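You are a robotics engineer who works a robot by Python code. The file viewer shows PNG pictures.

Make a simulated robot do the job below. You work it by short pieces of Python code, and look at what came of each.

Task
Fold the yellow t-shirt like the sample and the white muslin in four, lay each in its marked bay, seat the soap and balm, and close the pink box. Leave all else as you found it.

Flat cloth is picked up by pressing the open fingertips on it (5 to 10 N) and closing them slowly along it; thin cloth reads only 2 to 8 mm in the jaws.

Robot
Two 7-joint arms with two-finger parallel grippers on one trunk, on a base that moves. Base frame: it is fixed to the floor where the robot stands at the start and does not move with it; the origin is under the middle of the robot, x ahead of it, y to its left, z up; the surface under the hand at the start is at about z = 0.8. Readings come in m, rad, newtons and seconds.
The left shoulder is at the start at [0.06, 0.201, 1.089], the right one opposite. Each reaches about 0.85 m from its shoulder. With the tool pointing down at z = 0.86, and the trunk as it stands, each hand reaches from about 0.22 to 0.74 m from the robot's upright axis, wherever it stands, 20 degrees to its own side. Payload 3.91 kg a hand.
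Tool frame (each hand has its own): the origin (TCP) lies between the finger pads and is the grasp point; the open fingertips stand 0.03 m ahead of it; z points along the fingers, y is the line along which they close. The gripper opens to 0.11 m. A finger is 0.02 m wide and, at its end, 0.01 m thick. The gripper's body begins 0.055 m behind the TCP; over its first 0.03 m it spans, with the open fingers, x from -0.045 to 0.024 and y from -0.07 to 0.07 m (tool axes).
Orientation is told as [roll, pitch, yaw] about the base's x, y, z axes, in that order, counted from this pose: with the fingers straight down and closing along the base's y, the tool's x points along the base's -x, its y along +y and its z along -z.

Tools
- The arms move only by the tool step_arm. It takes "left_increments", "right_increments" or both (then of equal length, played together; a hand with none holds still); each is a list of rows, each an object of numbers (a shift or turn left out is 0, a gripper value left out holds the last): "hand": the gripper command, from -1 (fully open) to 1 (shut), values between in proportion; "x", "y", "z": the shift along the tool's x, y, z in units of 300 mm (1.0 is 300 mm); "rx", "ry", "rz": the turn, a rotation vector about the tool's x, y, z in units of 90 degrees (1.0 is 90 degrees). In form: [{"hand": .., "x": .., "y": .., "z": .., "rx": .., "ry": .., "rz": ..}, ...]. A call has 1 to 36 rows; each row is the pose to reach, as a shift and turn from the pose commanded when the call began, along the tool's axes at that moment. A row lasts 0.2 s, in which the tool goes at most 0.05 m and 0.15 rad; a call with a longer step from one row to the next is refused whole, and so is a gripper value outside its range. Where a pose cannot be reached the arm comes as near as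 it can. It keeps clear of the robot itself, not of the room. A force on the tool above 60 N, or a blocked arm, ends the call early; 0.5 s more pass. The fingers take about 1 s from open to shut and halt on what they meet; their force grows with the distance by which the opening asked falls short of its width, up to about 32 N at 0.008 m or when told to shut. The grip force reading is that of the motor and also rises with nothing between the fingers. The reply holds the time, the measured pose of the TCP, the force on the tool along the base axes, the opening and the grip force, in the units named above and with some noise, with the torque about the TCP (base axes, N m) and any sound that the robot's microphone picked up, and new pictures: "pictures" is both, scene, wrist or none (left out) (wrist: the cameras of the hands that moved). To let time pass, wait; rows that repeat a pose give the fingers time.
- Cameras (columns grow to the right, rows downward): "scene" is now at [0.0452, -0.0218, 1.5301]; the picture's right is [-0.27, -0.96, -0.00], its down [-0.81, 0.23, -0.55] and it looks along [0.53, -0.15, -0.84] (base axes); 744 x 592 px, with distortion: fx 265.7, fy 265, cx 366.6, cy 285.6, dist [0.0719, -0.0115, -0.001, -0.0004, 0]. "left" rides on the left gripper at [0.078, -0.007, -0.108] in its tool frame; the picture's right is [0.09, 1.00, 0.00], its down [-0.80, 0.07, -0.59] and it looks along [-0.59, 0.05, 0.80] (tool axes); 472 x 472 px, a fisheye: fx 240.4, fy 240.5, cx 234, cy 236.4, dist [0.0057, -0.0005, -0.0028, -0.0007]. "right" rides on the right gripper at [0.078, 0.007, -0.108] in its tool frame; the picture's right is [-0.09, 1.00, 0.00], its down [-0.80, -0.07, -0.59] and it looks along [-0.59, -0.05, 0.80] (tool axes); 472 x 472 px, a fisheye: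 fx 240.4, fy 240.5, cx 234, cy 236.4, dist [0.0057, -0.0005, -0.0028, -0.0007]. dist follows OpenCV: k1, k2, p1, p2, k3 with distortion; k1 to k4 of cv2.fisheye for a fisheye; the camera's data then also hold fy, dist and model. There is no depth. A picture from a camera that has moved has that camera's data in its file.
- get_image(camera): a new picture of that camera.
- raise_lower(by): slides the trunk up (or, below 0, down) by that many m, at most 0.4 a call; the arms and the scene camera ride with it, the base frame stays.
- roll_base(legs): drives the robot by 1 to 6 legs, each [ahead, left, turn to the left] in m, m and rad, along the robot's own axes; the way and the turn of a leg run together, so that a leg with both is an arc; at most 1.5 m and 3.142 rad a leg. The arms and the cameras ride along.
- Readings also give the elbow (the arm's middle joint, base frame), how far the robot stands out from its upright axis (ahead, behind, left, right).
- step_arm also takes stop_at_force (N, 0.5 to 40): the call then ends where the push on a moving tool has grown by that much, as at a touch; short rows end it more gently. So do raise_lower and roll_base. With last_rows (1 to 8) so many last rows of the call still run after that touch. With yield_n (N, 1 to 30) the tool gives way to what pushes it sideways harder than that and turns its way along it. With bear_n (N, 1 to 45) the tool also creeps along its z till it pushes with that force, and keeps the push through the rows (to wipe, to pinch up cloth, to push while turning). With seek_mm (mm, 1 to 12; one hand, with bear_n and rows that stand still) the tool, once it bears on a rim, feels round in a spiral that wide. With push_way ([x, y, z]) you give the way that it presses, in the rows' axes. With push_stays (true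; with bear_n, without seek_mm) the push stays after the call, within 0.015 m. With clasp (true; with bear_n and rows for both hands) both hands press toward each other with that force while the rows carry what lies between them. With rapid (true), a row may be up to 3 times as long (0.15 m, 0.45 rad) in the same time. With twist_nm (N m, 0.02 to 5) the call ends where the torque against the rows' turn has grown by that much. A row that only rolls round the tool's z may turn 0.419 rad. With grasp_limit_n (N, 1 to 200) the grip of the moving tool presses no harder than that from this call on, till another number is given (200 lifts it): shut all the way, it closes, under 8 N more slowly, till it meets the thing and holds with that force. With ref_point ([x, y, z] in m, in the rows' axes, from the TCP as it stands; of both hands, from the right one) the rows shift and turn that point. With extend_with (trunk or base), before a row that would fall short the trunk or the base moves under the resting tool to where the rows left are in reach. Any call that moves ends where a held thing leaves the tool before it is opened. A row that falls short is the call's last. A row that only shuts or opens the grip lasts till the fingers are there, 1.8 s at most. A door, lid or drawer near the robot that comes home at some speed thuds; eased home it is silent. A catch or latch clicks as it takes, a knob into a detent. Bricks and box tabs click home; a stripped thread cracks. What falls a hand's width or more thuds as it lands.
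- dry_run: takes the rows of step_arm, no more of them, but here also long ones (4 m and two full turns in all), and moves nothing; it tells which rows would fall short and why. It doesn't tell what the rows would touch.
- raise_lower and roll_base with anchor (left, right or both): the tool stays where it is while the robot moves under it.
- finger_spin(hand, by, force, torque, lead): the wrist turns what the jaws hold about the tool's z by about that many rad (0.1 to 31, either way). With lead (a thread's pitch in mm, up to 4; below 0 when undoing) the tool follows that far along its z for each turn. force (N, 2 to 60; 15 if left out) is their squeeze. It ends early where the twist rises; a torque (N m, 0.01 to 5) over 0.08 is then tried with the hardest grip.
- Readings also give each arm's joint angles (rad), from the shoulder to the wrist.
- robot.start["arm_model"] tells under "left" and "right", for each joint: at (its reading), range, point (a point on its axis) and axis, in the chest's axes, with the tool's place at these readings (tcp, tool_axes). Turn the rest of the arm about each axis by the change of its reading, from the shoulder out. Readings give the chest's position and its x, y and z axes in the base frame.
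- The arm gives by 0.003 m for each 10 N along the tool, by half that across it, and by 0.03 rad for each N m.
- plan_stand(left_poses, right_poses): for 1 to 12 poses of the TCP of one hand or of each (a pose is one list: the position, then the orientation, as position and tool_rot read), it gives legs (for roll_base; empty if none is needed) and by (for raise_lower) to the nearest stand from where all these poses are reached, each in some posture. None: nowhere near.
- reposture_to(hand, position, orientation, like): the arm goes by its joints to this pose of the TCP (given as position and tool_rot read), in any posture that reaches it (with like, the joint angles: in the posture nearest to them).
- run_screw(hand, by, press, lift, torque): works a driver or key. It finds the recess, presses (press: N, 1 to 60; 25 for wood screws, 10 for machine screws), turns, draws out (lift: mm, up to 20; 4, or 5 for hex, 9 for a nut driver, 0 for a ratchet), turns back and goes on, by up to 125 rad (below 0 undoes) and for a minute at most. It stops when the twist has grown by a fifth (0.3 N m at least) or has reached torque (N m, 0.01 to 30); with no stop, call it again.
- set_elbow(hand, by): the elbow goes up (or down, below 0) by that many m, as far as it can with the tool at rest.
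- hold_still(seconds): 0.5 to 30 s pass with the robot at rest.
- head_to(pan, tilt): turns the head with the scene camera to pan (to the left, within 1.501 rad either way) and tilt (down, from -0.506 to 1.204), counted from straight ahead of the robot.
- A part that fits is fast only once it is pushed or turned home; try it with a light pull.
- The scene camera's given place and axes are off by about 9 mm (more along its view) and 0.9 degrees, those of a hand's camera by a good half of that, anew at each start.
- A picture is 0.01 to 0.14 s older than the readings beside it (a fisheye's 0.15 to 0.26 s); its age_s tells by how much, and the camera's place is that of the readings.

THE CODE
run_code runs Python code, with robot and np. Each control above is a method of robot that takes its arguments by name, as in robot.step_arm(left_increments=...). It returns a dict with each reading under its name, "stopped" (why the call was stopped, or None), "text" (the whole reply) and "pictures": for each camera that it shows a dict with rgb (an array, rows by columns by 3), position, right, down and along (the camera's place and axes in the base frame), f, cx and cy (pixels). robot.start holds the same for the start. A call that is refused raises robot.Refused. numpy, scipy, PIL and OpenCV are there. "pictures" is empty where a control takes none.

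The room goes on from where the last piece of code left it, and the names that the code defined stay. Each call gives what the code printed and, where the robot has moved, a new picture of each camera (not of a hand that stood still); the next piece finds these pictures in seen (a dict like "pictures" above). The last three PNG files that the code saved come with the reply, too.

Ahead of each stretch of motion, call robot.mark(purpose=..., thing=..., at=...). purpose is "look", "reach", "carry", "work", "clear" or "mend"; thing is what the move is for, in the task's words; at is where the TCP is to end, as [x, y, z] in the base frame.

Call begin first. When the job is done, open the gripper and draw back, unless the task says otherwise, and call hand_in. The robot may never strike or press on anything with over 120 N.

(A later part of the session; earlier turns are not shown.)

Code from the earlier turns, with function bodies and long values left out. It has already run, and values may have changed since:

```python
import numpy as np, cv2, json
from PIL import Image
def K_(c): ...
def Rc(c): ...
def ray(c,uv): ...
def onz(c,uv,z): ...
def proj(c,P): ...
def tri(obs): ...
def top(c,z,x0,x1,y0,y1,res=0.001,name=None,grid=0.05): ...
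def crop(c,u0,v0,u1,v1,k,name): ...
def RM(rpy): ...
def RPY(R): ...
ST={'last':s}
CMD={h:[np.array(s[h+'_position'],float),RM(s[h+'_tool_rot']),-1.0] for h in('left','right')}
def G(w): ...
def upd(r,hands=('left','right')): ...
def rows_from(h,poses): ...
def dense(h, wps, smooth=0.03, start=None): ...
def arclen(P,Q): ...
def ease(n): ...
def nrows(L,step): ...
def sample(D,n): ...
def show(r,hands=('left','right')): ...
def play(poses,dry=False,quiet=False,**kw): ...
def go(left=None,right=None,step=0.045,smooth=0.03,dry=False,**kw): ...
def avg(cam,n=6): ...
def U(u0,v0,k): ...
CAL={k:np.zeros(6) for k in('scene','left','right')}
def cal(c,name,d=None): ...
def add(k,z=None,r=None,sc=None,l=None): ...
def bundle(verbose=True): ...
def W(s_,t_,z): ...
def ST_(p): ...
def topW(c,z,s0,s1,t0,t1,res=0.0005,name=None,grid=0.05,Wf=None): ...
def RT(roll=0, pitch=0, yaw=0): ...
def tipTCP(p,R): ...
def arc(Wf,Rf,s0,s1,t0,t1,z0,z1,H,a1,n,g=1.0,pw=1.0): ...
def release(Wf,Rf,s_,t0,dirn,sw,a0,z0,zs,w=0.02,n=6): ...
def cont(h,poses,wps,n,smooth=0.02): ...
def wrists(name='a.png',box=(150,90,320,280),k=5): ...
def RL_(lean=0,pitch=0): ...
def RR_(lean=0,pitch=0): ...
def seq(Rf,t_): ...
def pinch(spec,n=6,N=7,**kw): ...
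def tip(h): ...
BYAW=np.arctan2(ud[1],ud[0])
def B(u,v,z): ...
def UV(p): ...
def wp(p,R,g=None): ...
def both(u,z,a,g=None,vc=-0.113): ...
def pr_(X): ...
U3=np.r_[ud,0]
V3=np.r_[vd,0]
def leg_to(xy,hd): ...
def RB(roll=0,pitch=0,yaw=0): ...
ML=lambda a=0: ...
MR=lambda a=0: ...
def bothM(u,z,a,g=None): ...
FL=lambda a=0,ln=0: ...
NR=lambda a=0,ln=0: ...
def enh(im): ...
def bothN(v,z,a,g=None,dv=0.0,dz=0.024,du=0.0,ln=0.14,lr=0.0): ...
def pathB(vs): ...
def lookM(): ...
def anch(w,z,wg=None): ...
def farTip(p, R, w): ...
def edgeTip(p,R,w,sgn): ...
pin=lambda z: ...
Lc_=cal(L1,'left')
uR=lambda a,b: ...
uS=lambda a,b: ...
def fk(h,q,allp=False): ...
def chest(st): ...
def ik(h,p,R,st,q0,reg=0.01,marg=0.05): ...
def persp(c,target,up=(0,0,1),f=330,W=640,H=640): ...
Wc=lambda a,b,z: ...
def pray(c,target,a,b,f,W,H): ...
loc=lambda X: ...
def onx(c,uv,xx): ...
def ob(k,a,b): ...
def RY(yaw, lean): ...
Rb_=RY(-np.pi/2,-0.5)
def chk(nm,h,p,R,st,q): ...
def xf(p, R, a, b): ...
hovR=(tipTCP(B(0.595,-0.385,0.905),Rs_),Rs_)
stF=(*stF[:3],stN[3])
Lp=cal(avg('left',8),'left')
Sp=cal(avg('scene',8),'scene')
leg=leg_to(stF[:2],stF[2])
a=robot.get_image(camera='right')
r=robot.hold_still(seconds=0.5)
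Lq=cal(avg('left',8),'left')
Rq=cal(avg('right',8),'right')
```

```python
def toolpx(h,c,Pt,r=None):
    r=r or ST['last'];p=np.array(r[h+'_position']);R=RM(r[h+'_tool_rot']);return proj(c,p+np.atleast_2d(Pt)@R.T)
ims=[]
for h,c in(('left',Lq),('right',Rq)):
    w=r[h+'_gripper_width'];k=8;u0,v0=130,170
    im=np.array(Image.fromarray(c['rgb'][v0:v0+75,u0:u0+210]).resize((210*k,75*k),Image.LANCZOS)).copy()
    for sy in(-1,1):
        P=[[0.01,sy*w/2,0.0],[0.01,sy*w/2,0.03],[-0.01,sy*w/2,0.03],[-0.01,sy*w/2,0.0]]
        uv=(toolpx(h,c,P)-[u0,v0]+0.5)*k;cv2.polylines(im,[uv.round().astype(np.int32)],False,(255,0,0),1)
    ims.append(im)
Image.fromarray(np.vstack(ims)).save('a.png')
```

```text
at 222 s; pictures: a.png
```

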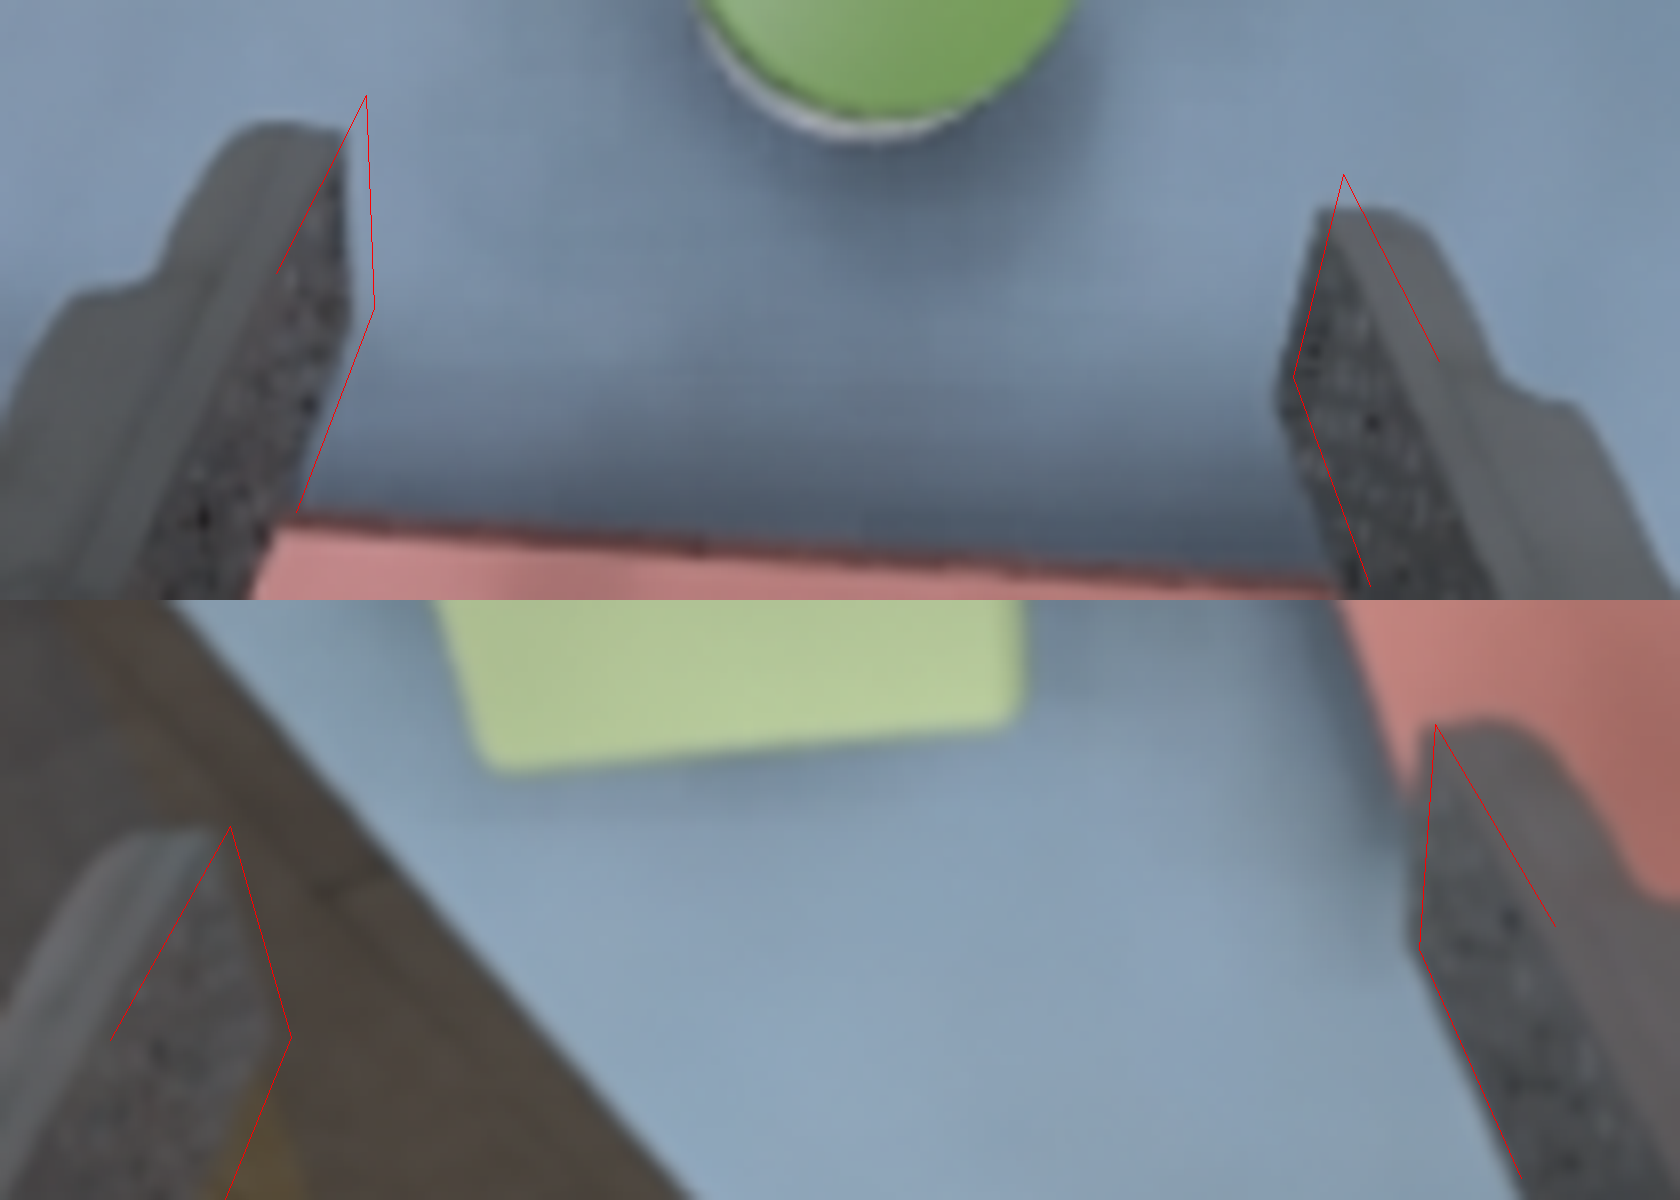

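```python
CAL['left']=CAL['left']+np.array([0.0019,-0.0015,0,0,0,0]);CAL['right']=CAL['right']+np.array([0.001,0,0,0,0,0])
Rs_=RY(np.pi/2-0.33,0.25)
ts=B(0.622,-0.3625,0.8158);tb=B(0.453,-0.170,0.822)
WR=[wp(ts-Rs_[:,2]*0.05,Rs_,G(0.088)),wp(ts,Rs_,G(0.088))];WL=[wp(tb-Rb_[:,2]*0.05,Rb_,G(0.072)),wp(tb,Rb_,G(0.072))]
r=go(left=WL,right=WR,dry=True,smooth=0.015)
if 'every row' in r['text']:
    robot.mark(purpose='reach',thing='soap and balm',at=[float(x) for x in WR[-1][0]])
    r=go(left=WL,right=WR,smooth=0.015,step=0.025);print(r['chest position'],pr_(tip('left')),pr_(tip('right')))
    Lq=cal(avg('left',6),'left');Rq=cal(avg('right',6),'right')
    Image.fromarray(np.hstack([topW(Rq,0.825,0.56,0.69,-0.43,-0.30,0.0003,grid=0.01,Wf=B),topW(Lq,0.844,0.39,0.52,-0.25,-0.11,0.0003,grid=0.01,Wf=B)])).save('b.png')
```

```text
every row is in reach
t 224.0 stopped: None
  left p [0.6848, -0.3567, 0.8482] rot [-0.002, 0.503, -1.681] F [0.4, 0.4, 0.2] w 0.0722 gf 0.1 elb [0.515, -0.256, 1.209]
  right p [0.8308, -0.5581, 0.8455] rot [0.002, -0.251, 1.127] F [0.1, -0.1, 0.3] w 0.0889 gf 0.0 elb [0.553, -0.729, 1.173]
[0.1446, -0.4822, 1.144] [ 0.453 -0.17   0.822] [ 0.622 -0.362  0.816]
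at 224 s; pictures: scene, right, left, b.png
```

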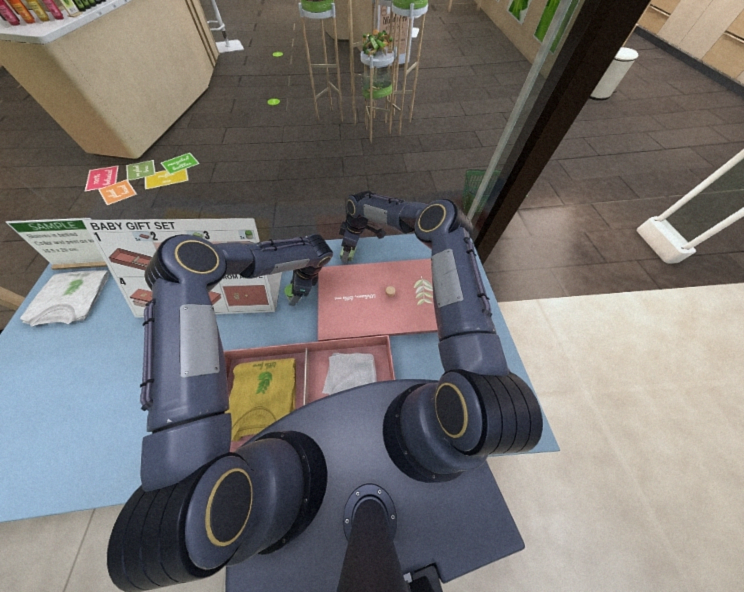

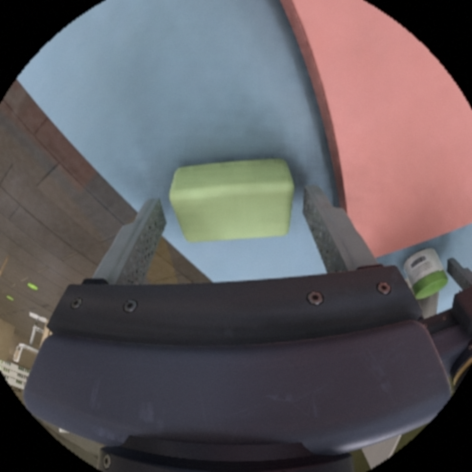

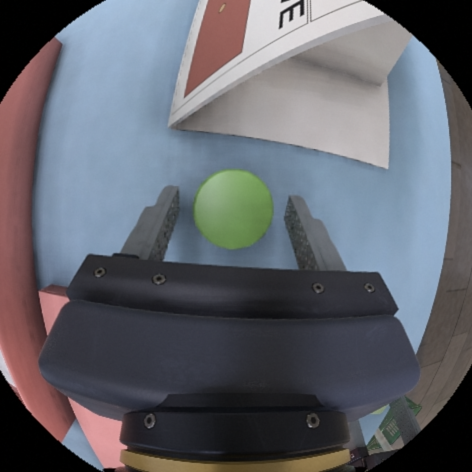

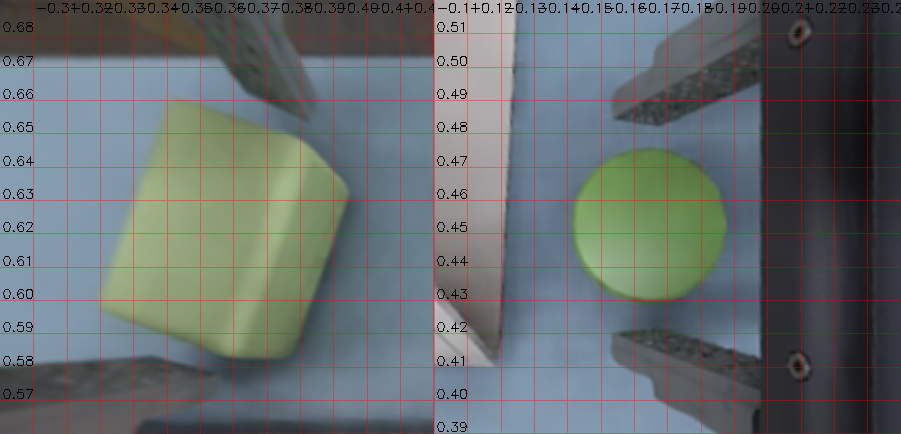

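```python
robot.mark(purpose='carry',thing='soap and balm',at=[float(x) for x in CMD['right'][0]+[0,0,0.1]])
r=play({h:[(CMD[h][0],CMD[h][1],1.0)] for h in('left','right')},grasp_limit_n=18)
if r['left_gripper_width']<0.05 and 0.04<r['left_gripper_width'] and 0.06<r['right_gripper_width']<0.072:
    WR=[wp(ts+[0,0,0.04],Rs_),wp(ts+[0,0,0.10]-U3*0.03,Rs_)];WL=[wp(tb+[0,0,0.04]-V3*0.008,Rb_),wp(tb+[0,0,0.10]-V3*0.035-U3*0.03,Rb_)]
    r=go(left=WL,right=WR,smooth=0.02);print(r['chest position'])
    Lq=cal(avg('left',6),'left');Rq=cal(avg('right',6),'right')
```

```text
t 226.0 stopped: None
  left p [0.6843, -0.3567, 0.8486] rot [0.003, 0.503, -1.677] F [0.6, 0.6, 2.3] w 0.0472 gf 18.8 elb [0.515, -0.256, 1.21]
  right p [0.8305, -0.5585, 0.8456] rot [0.004, -0.251, 1.136] F [0.3, -0.6, 2.1] w 0.0694 gf 19.0 elb [0.553, -0.73, 1.172]
t 227.2 stopped: stopped in row 3 (left hand): the held thing left the tool; the commanded pose is now the measured one
  left p [0.6509, -0.3887, 0.9478] rot [-0.005, 0.499, -1.677] F [0.6, 0.3, 0.3] w 0.0386 gf 0.1 elb [0.494, -0.254, 1.276]
  right p [0.8006, -0.5553, 0.9451] rot [0.004, -0.251, 1.135] F [0.3, 0.0, -0.8] w 0.0694 gf 19.0 elb [0.53, -0.755, 1.254]
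[0.1448, -0.4823, 1.1441]
at 229 s; pictures: scene, right, left
```

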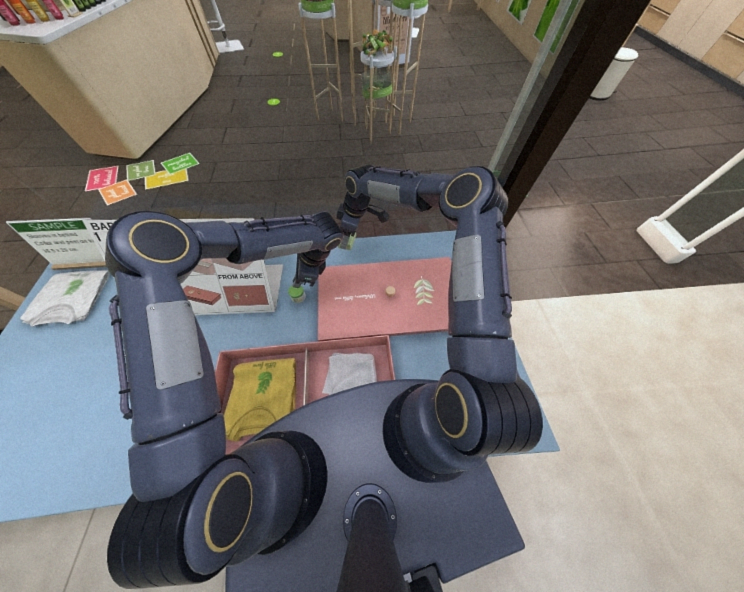

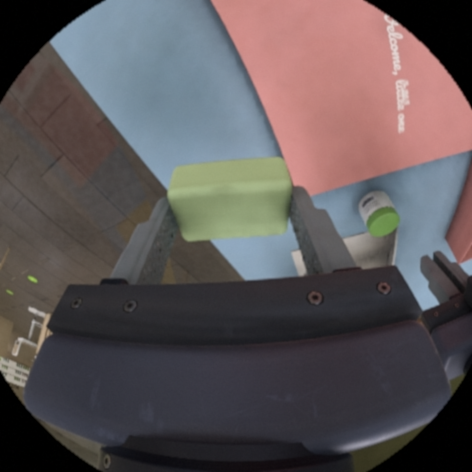

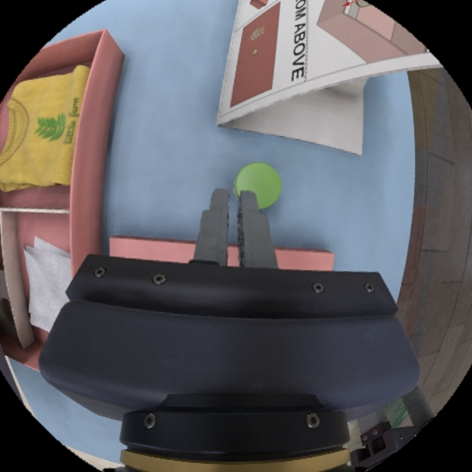

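```python
print(r['text'])
Lq=cal(avg('left',8),'left');Rq=cal(avg('right',8),'right');Sq=cal(avg('scene',8),'scene')
Image.fromarray(np.hstack([topW(c_,0.844,0.38,0.52,-0.27,-0.11,0.0003,grid=0.01,Wf=B) for c_ in(Lq,Rq,Sq)])).save('a.png')
ims=[]
for c_,P in((Rq,B(0.445,-0.19,0.82)),(Lp,B(0.451,-0.177,0.82)),(Lc_,B(0.451,-0.177,0.82))):
    d=np.linalg.norm(P-c_['position']);im,pj=persp(c_,P,f=d*7000,W=600,H=600);ims.append(im)
Image.fromarray(np.hstack(ims)).save('b.png')
```

```text
time_s: 227.2
left_position: [0.6509, -0.3887, 0.9478]
left_tool_rot: [-0.005, 0.499, -1.677]
left_ft_force: [0.6, 0.3, 0.3]
left_ft_torque: [-0.07, 0.1, 0.0]
left_gripper_width: 0.0386
left_gripper_force: 0.1
left_joint angles: [-0.164, 1.196, 0.531, 1.382, -1.269, 1.482, -0.576]
left_elbow: [0.494, -0.254, 1.276]
right_position: [0.8006, -0.5553, 0.9451]
right_tool_rot: [0.004, -0.251, 1.135]
right_ft_force: [0.3, 0.0, -0.8]
right_ft_torque: [0.01, 0.04, 0.01]
right_gripper_width: 0.0694
right_gripper_force: 19.0
right_joint angles: [0.195, 1.141, 0.517, 1.051, -0.728, 1.002, -0.656]
right_elbow: [0.53, -0.755, 1.254]
left joints allow a turn about the tool's z of: [2.443, -4.887]
right joints allow a turn about the tool's z of: [4.363, -2.443]
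trunk travel left (down, up): [-0.586, 0.004]
robot x, y, heading: [0.1441, -0.4816, 0.094]
stands out: [0.7, 0.29, 0.29, 0.39]
chest position: [0.1448, -0.4823, 1.1441]
chest axes: [[0.9961, 0.0886, -0.0018], [-0.0886, 0.9961, 0.0004], [0.0018, -0.0002, 1.0]]
head pan, tilt: [-0.274, 0.993]
stopped in row 3 (left hand): the held thing left the tool; the commanded pose is now the measured one
at 229 s; pictures: a.png, b.png
```

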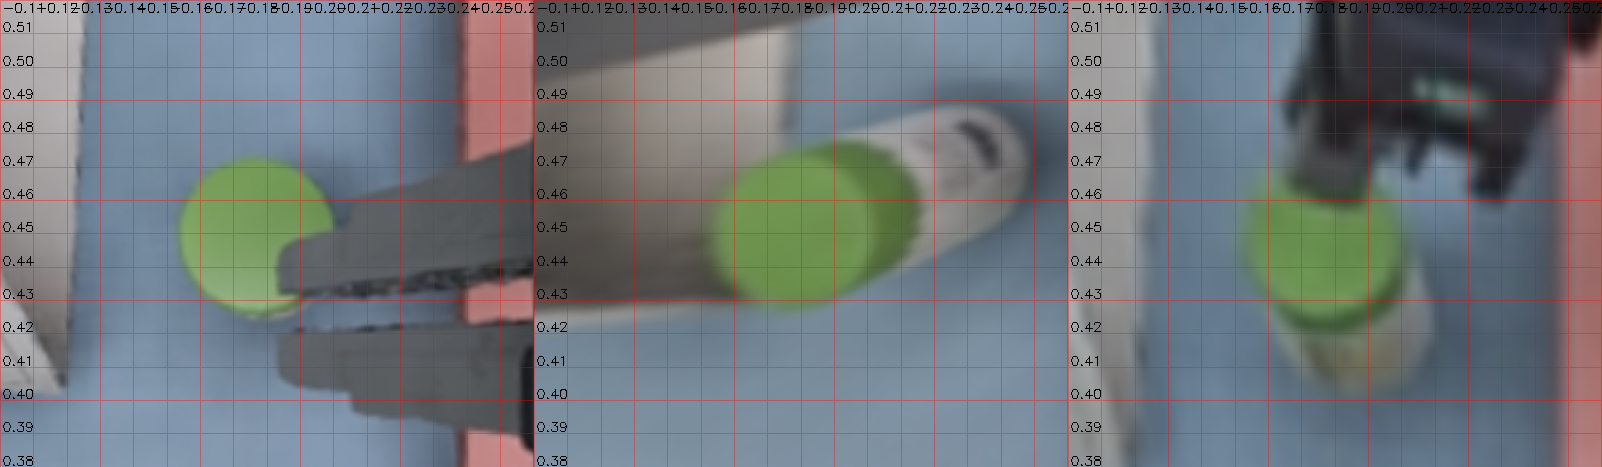

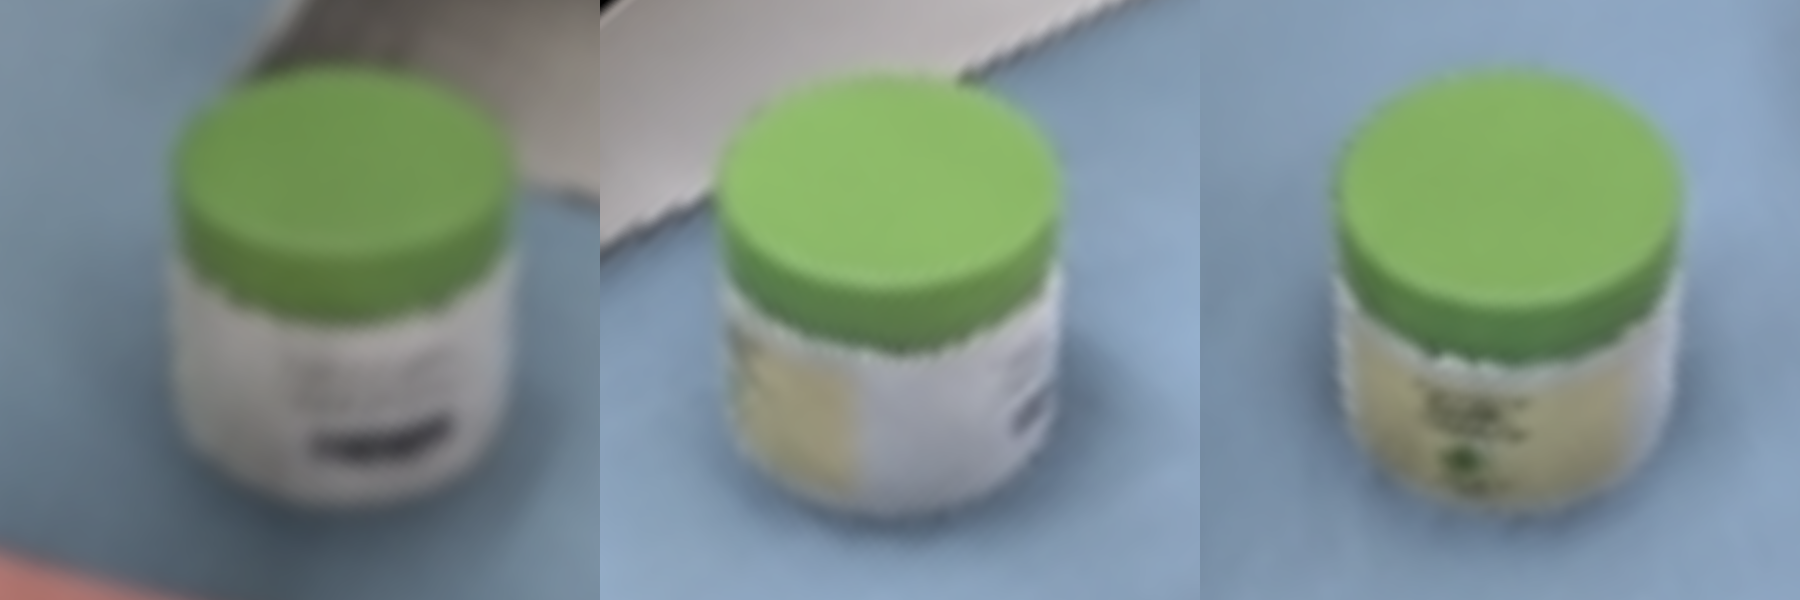

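```python
Rb_=RY(-np.pi/2+0.28,-0.2);cd=Rb_[:,0]*[1,1,0]
tb=B(0.449,-0.187,0.814)+cd*0.002
upd(r,['left']);CMD['left'][2]=G(0.02)
WL=[wp(tb-Rb_[:,2]*0.075,Rb_,G(0.078)),wp(tb-Rb_[:,2]*0.055,Rb_,G(0.078))]
PL=[(p,R,G(0.078)) for p,R,g in sample(dense('left',WL,0.015),4)]
r=play({'left':PL},dry=True)
if 'every row' in r['text']:
    robot.mark(purpose='mend',thing='balm (grip again)',at=[float(x) for x in tipTCP(tb,Rb_)])
    r=play({'left':PL},grasp_limit_n=200)
    if r['left_gripper_width']>0.07:
        r=go(left=[wp(tb,Rb_,G(0.078))],step=0.025)
    Lq=cal(avg('left',6),'left');Rq=cal(avg('right',6),'right');print(pr_(tip('left')))
    P=B(0.449,-0.187,0.825);im,pj=persp(Rq,P,f=np.linalg.norm(P-Rq['position'])*4500,W=600,H=467)
    Image.fromarray(np.hstack([topW(Lq,0.844,0.38,0.52,-0.27,-0.11,0.0003,grid=0.01,Wf=B),im])).save('a.png')
```

```text
every row is in reach
Traceback (most recent call last):
  File "code100", line 9, in <module>
    r=play({'left':PL},grasp_limit_n=200)
  File "code3", line 65, in play
    r=robot.step_arm(**a,**kw);ST['last']=r
Refused: row 2 steps farther than a row can; nothing moved
at 229 s; pictures: scene
```

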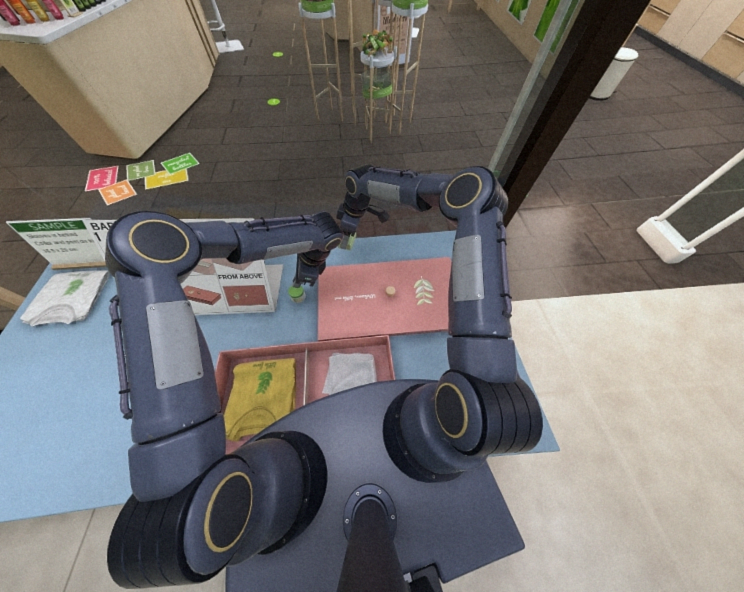

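```python
WL=[wp(tb-Rb_[:,2]*0.08,Rb_,G(0.078)),wp(tb,Rb_,G(0.078))]
D=dense('left',WL,0.015);n=nrows(arclen(D[0],D[1])[-1],0.03)
PL=[(p,R,G(0.078)) for p,R,g in sample(D,n)];print(n,[round(float((p+R[:,2]*0.03)[2]),3) for p,R,g in PL])
r=play({'left':PL},dry=True)
if 'every row' in r['text']:
    robot.mark(purpose='mend',thing='balm (grip again)',at=[float(x) for x in tipTCP(tb,Rb_)])
    r=play({'left':PL},grasp_limit_n=200)
    Lq=cal(avg('left',6),'left');Rq=cal(avg('right',6),'right');print(pr_(tip('left')))
    P=B(0.449,-0.187,0.825);im,pj=persp(Rq,P,f=np.linalg.norm(P-Rq['position'])*4500,W=600,H=467)
    Image.fromarray(np.hstack([topW(Lq,0.844,0.38,0.52,-0.27,-0.11,0.0003,grid=0.01,Wf=B),im])).save('a.png')
```

```text
9 [0.918, 0.913, 0.907, 0.901, 0.895, 0.874, 0.846, 0.825, 0.814]
every row is in reach
t 230.8 stopped: None
  left p [0.6813, -0.3628, 0.8436] rot [0.0, 0.201, -1.401] F [0.2, 0.1, 0.1] w 0.0776 gf 0.1 elb [0.509, -0.206, 1.207]
[ 0.448 -0.185  0.814]
at 231 s; pictures: scene, left, a.png
```

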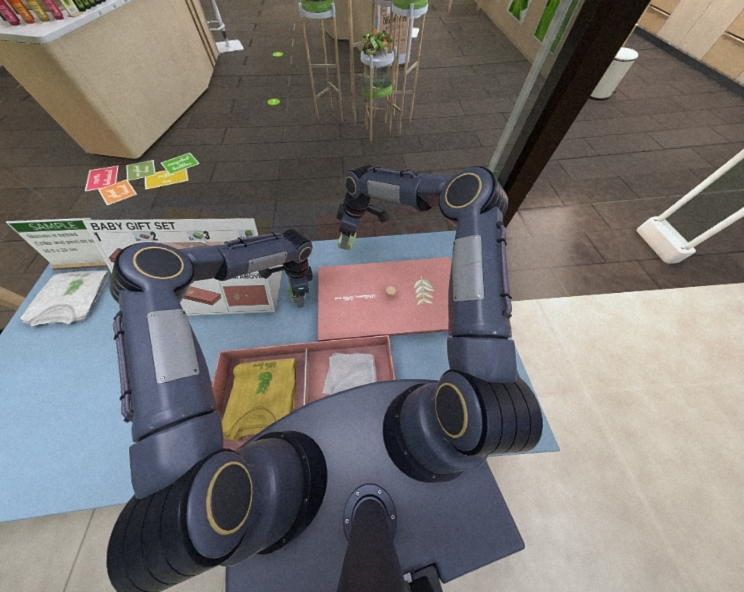

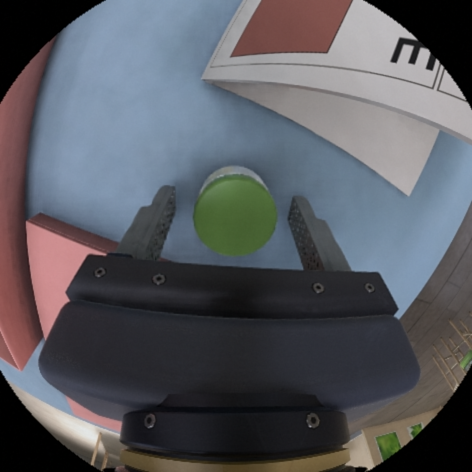

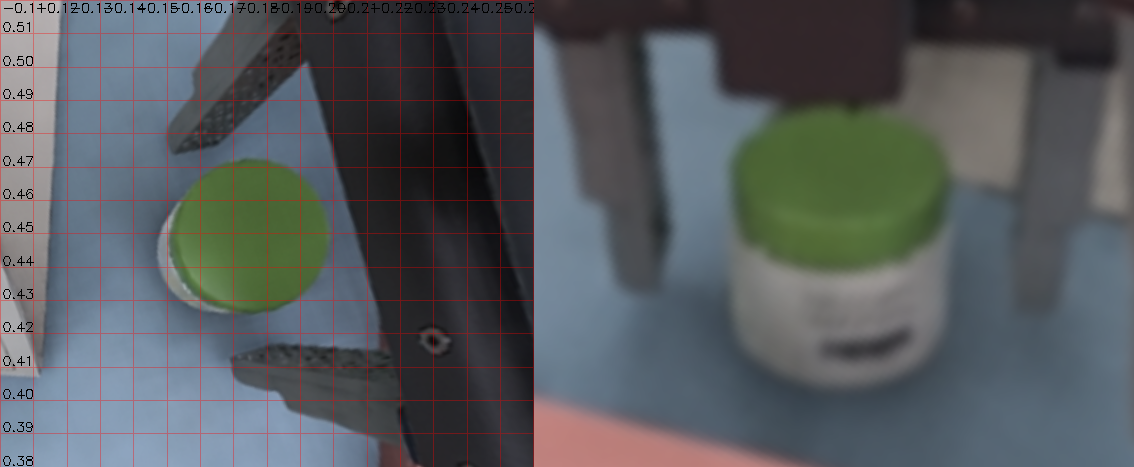

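```python
robot.mark(purpose='carry',thing='balm',at=[float(x) for x in CMD['left'][0]+[0,0,0.1]])
r=play({'left':[(CMD['left'][0],CMD['left'][1],1.0)]})
r=go(left=[wp(tb+[0,0,0.02],Rb_)],step=0.01)
Lq=cal(avg('left',6),'left');Rq=cal(avg('right',6),'right');print(pr_(tip('left')))
P=B(0.449,-0.187,0.84);im,pj=persp(Rq,P,f=np.linalg.norm(P-Rq['position'])*4500,W=600,H=467)
Image.fromarray(np.hstack([topW(Lq,0.864,0.38,0.52,-0.27,-0.11,0.0003,grid=0.01,Wf=B),im])).save('a.png')
```

```text
t 232.2 stopped: None
  left p [0.681, -0.3624, 0.8437] rot [-0.003, 0.202, -1.402] F [0.5, 0.1, 0.2] w 0.0468 gf 31.5 elb [0.509, -0.206, 1.207]
t 233.3 stopped: None
  left p [0.6815, -0.3629, 0.8632] rot [-0.003, 0.202, -1.402] F [0.5, 0.2, -0.7] w 0.0468 gf 31.7 elb [0.506, -0.204, 1.22]
[ 0.448 -0.185  0.834]
at 233 s; pictures: scene, left, a.png
```

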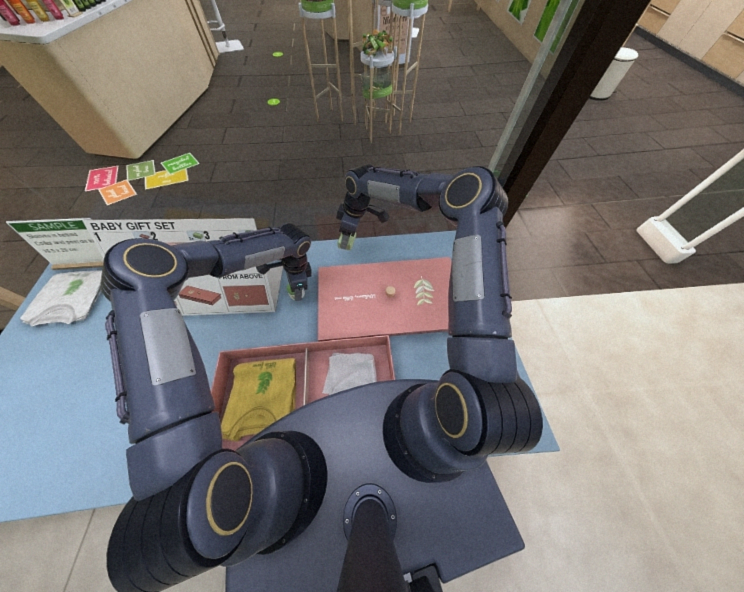

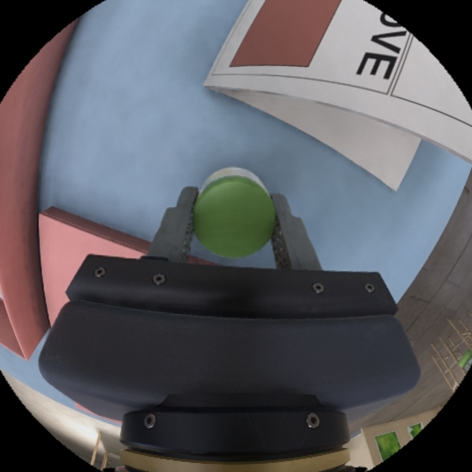

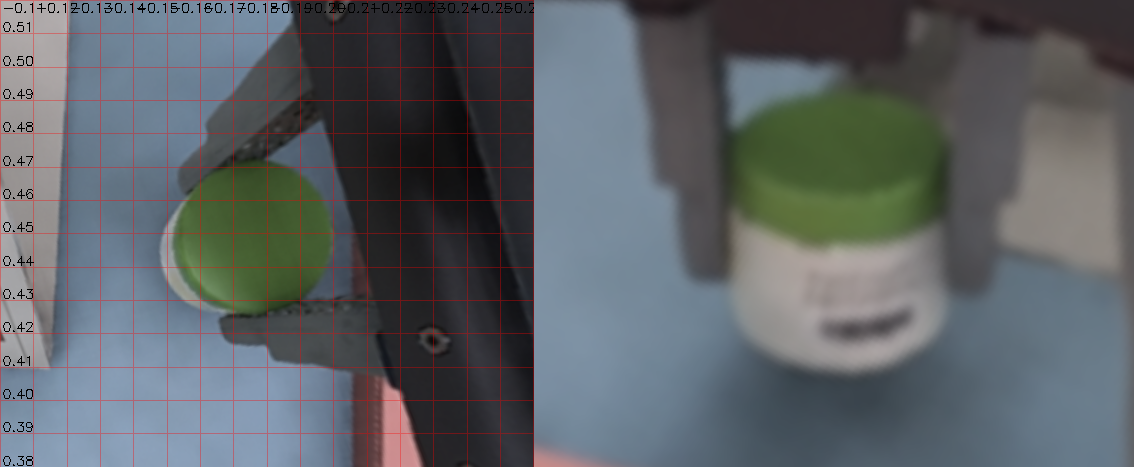

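```python
r=go(left=[wp(tb+[0,0,0.05]-U3*0.01,Rb_),wp(tb+[0,0,0.11]-U3*0.05,Rb_)],step=0.03,smooth=0.02)
if not r['stopped']:
    stB=(*B(-0.258,-0.35,0)[:2],BYAW,1.144)
    robot.mark(purpose='carry',thing='soap and balm',at=[float(x) for x in B(0.0445,-0.2935,0.85)])
    r=robot.roll_base(legs=[leg_to(stB[:2],stB[2])]);upd(r);show(r);print(r['robot x, y, heading'],UV(np.array(r['robot x, y, heading'][:2])),r['chest position']);print(pr_(tip('left')),pr_(tip('right')))
    Lq=cal(avg('left',6),'left');Rq=cal(avg('right',6),'right');Sq=cal(avg('scene',8),'scene')
    Image.fromarray(np.hstack([enh(topW(c_,0.814,-0.01,0.11,-0.47,-0.22,0.0004,grid=0.01,Wf=B)) for c_ in(Lq,Sp,Sq)])).save('c.png')
```

```text
t 234.7 stopped: None
  left p [0.6311, -0.3568, 0.9538] rot [-0.003, 0.201, -1.402] F [0.7, 0.2, -0.6] w 0.0468 gf 32.5 elb [0.469, -0.174, 1.293]
t 236.6 stopped: None
  left p [0.4636, -0.4177, 0.9535] rot [-0.003, 0.201, -1.597] F [0.2, -0.3, -0.5] w 0.0468 gf 31.5 elb [0.341, -0.207, 1.293]
  right p [0.5909, -0.6447, 0.9453] rot [0.004, -0.251, 0.939] F [0.2, -0.3, -0.7] w 0.0694 gf 18.7 elb [0.287, -0.788, 1.254]
[-0.041, -0.4484, -0.107] [-0.2588 -0.3535] [-0.0381, -0.4453, 1.1436]
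[ 0.239 -0.263  0.924] [ 0.394 -0.474  0.916]
at 237 s; pictures: scene, right, left, c.png
```

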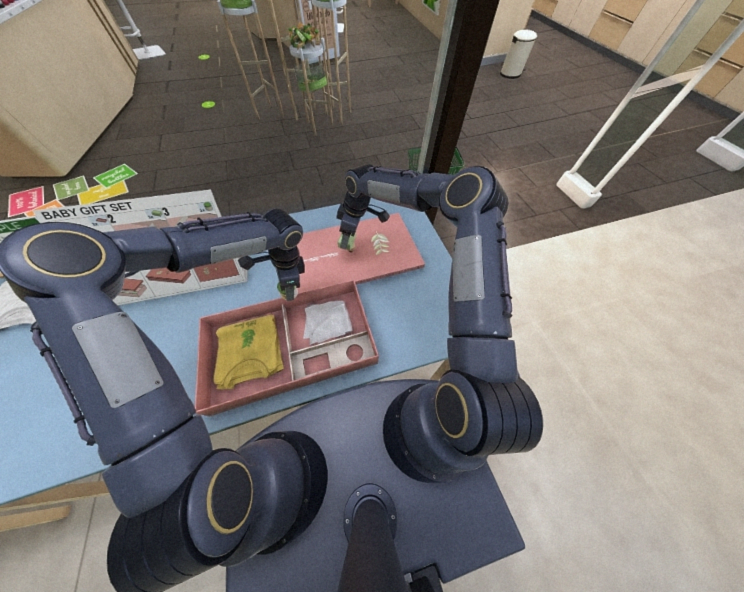

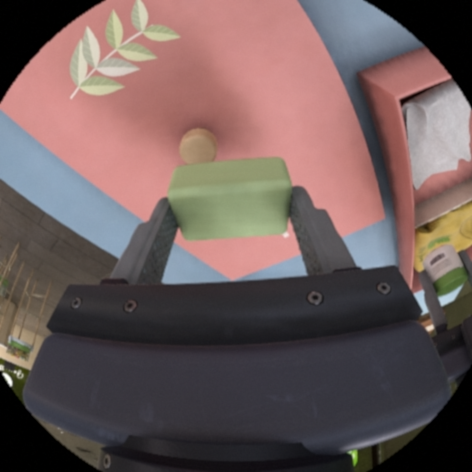

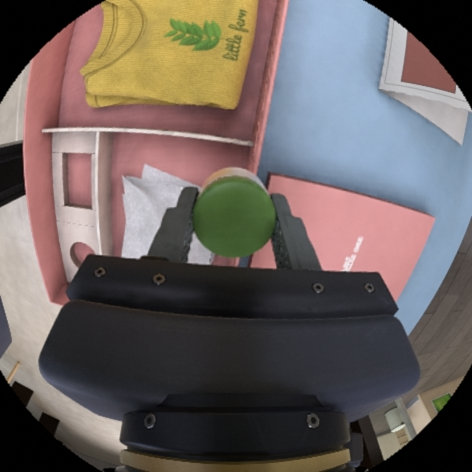

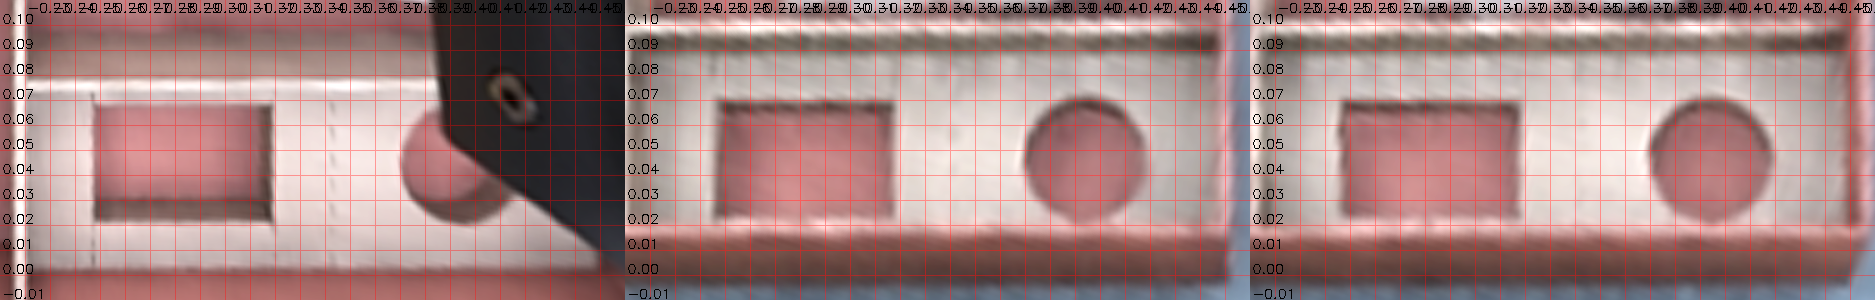

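```python
Rpk=RY(np.pi,0.25);Rho=RY(0.45,-0.2)
gR=CMD['right'][2];gL=CMD['left'][2];print(gR,gL)
# keep the small yaw that the soap has in the jaws
WR=[wp(B(0.22,-0.38,0.925),RY(2.1,0.25)),wp(B(0.06,-0.297,0.915),RY(np.pi-0.1,0.25)),wp(B(0.0445,-0.2928,0.89),Rpk),wp(B(0.0445,-0.2928,0.855),Rpk)]
WL=[wp(B(0.17,-0.11,0.93),RY(-0.5,-0.2)),wp(B(0.11,-0.08,0.93),Rho)]
r=go(left=WL,right=WR,dry=True,smooth=0.025)
if 'every row' in r['text']:
    robot.mark(purpose='carry',thing='soap',at=[float(x) for x in tipTCP(B(0.0445,-0.2928,0.819),Rpk)])
    r=go(left=WL,right=WR,smooth=0.025)
    Lq=cal(avg('left',6),'left');Rq=cal(avg('right',8),'right')
    zt=tip('right')[2]
    Image.fromarray(np.hstack([enh(topW(Rq,z,-0.01,0.11,-0.36,-0.22,0.0002,grid=0.01,Wf=B)) for z in(0.814,zt+0.0115)])).save('a.png')
    Image.fromarray(enh(topW(Rq,0.814,-0.01,0.11,-0.47,-0.22,0.0002,grid=0.01,Wf=B))).save('b.png');print(pr_(tip('right')),pr_(Rq['position']))
```

```text
1.0 1.0
every row is in reach
t 241.1 stopped: None
  left p [0.3611, -0.2131, 0.9592] rot [0.0, 0.201, 0.339] F [0.2, 0.0, -0.3] w 0.0468 gf 32.3 elb [0.212, -0.085, 1.381]
  right p [0.2748, -0.4213, 0.8832] rot [-0.002, -0.251, 3.032] F [-0.3, 0.1, -0.9] w 0.0694 gf 19.3 elb [0.319, -0.697, 1.237]
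[ 0.045 -0.293  0.855] [ 0.148 -0.303  0.962]
at 241 s; pictures: scene, right, left, a.png, b.png
```

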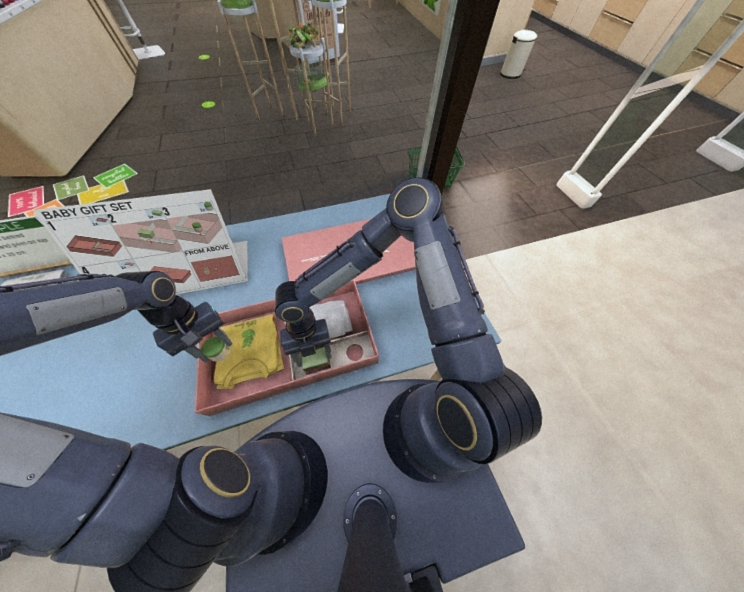

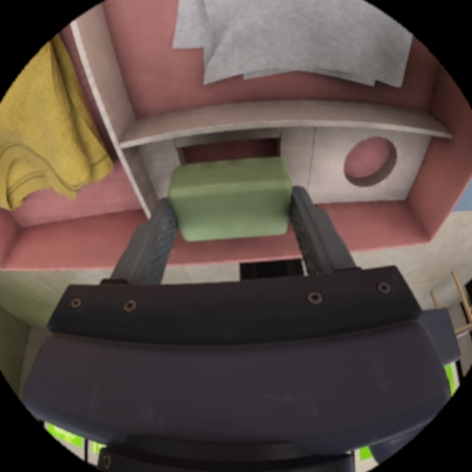

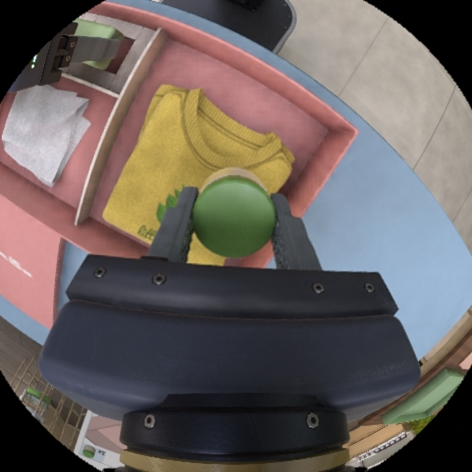

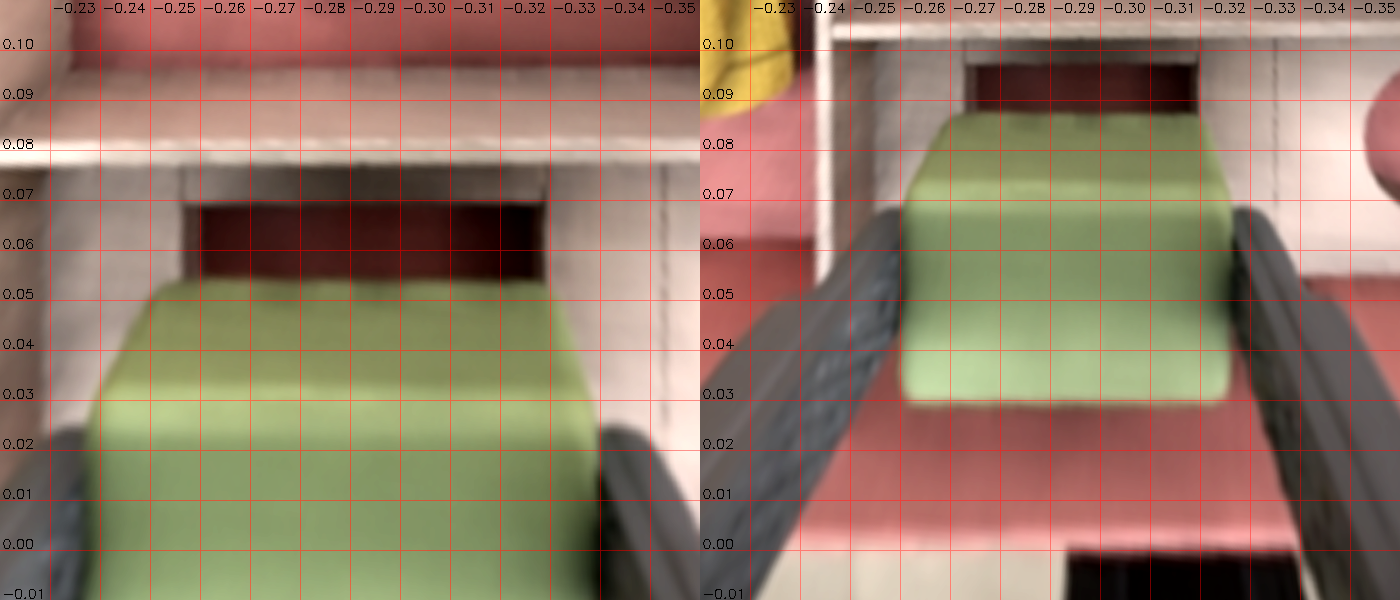

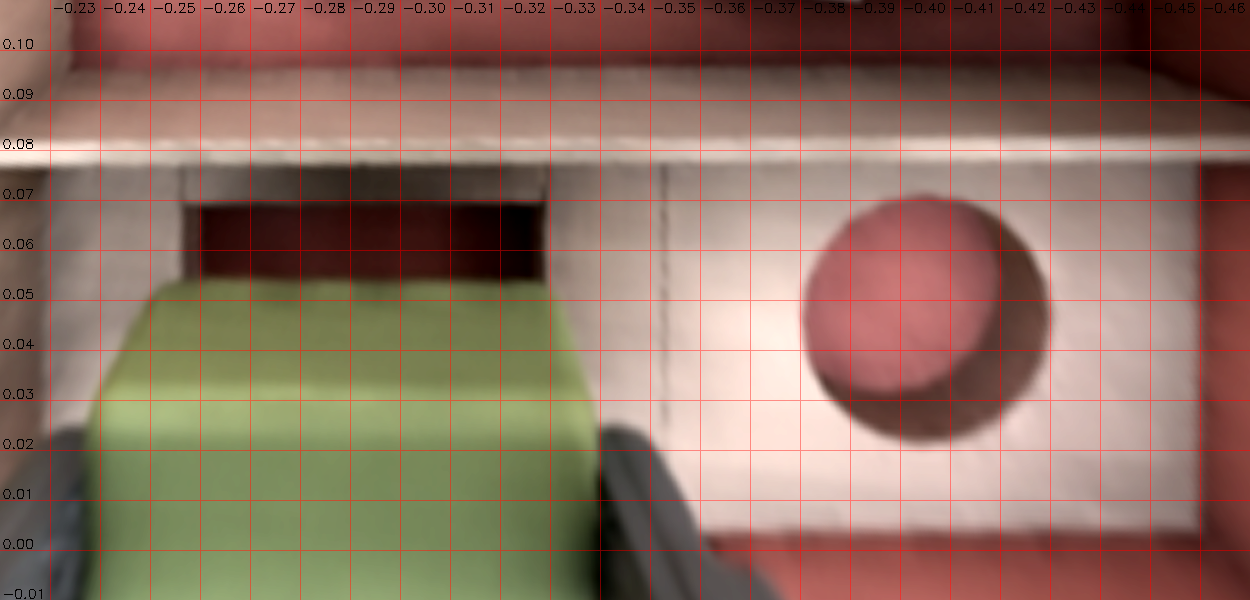

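```python
robot.mark(purpose='carry',thing='soap',at=[float(x) for x in tipTCP(B(0.045,-0.2927,0.819),Rpk)])
r=go(right=[wp(B(0.045,-0.2927,0.84),Rpk),wp(B(0.045,-0.2927,0.813),Rpk)],step=0.012,smooth=0.004,stop_at_force=4)
print(pr_(tip('right')),tip('right')[2],r['right_ft_torque'])
Rq=cal(avg('right',8),'right');crop(enh(Rq['rgb'][110:270,130:340]),0,0,210,160,6,'a.png')
```

```text
t 242.8 stopped: stopped in row 4 (right hand): the force on the tool changed by as much as was asked; the commanded pose now lies on the row's line, as far along as the tool got
  right p [0.2742, -0.4218, 0.8641] rot [-0.002, -0.251, 3.032] F [0.0, 0.0, -1.0] w 0.0694 gf 18.9 elb [0.323, -0.693, 1.227]
[ 0.044 -0.293  0.835] 0.835040122119759 [-0.01, 0.01, 0.0]
at 243 s; pictures: scene, right, a.png
```

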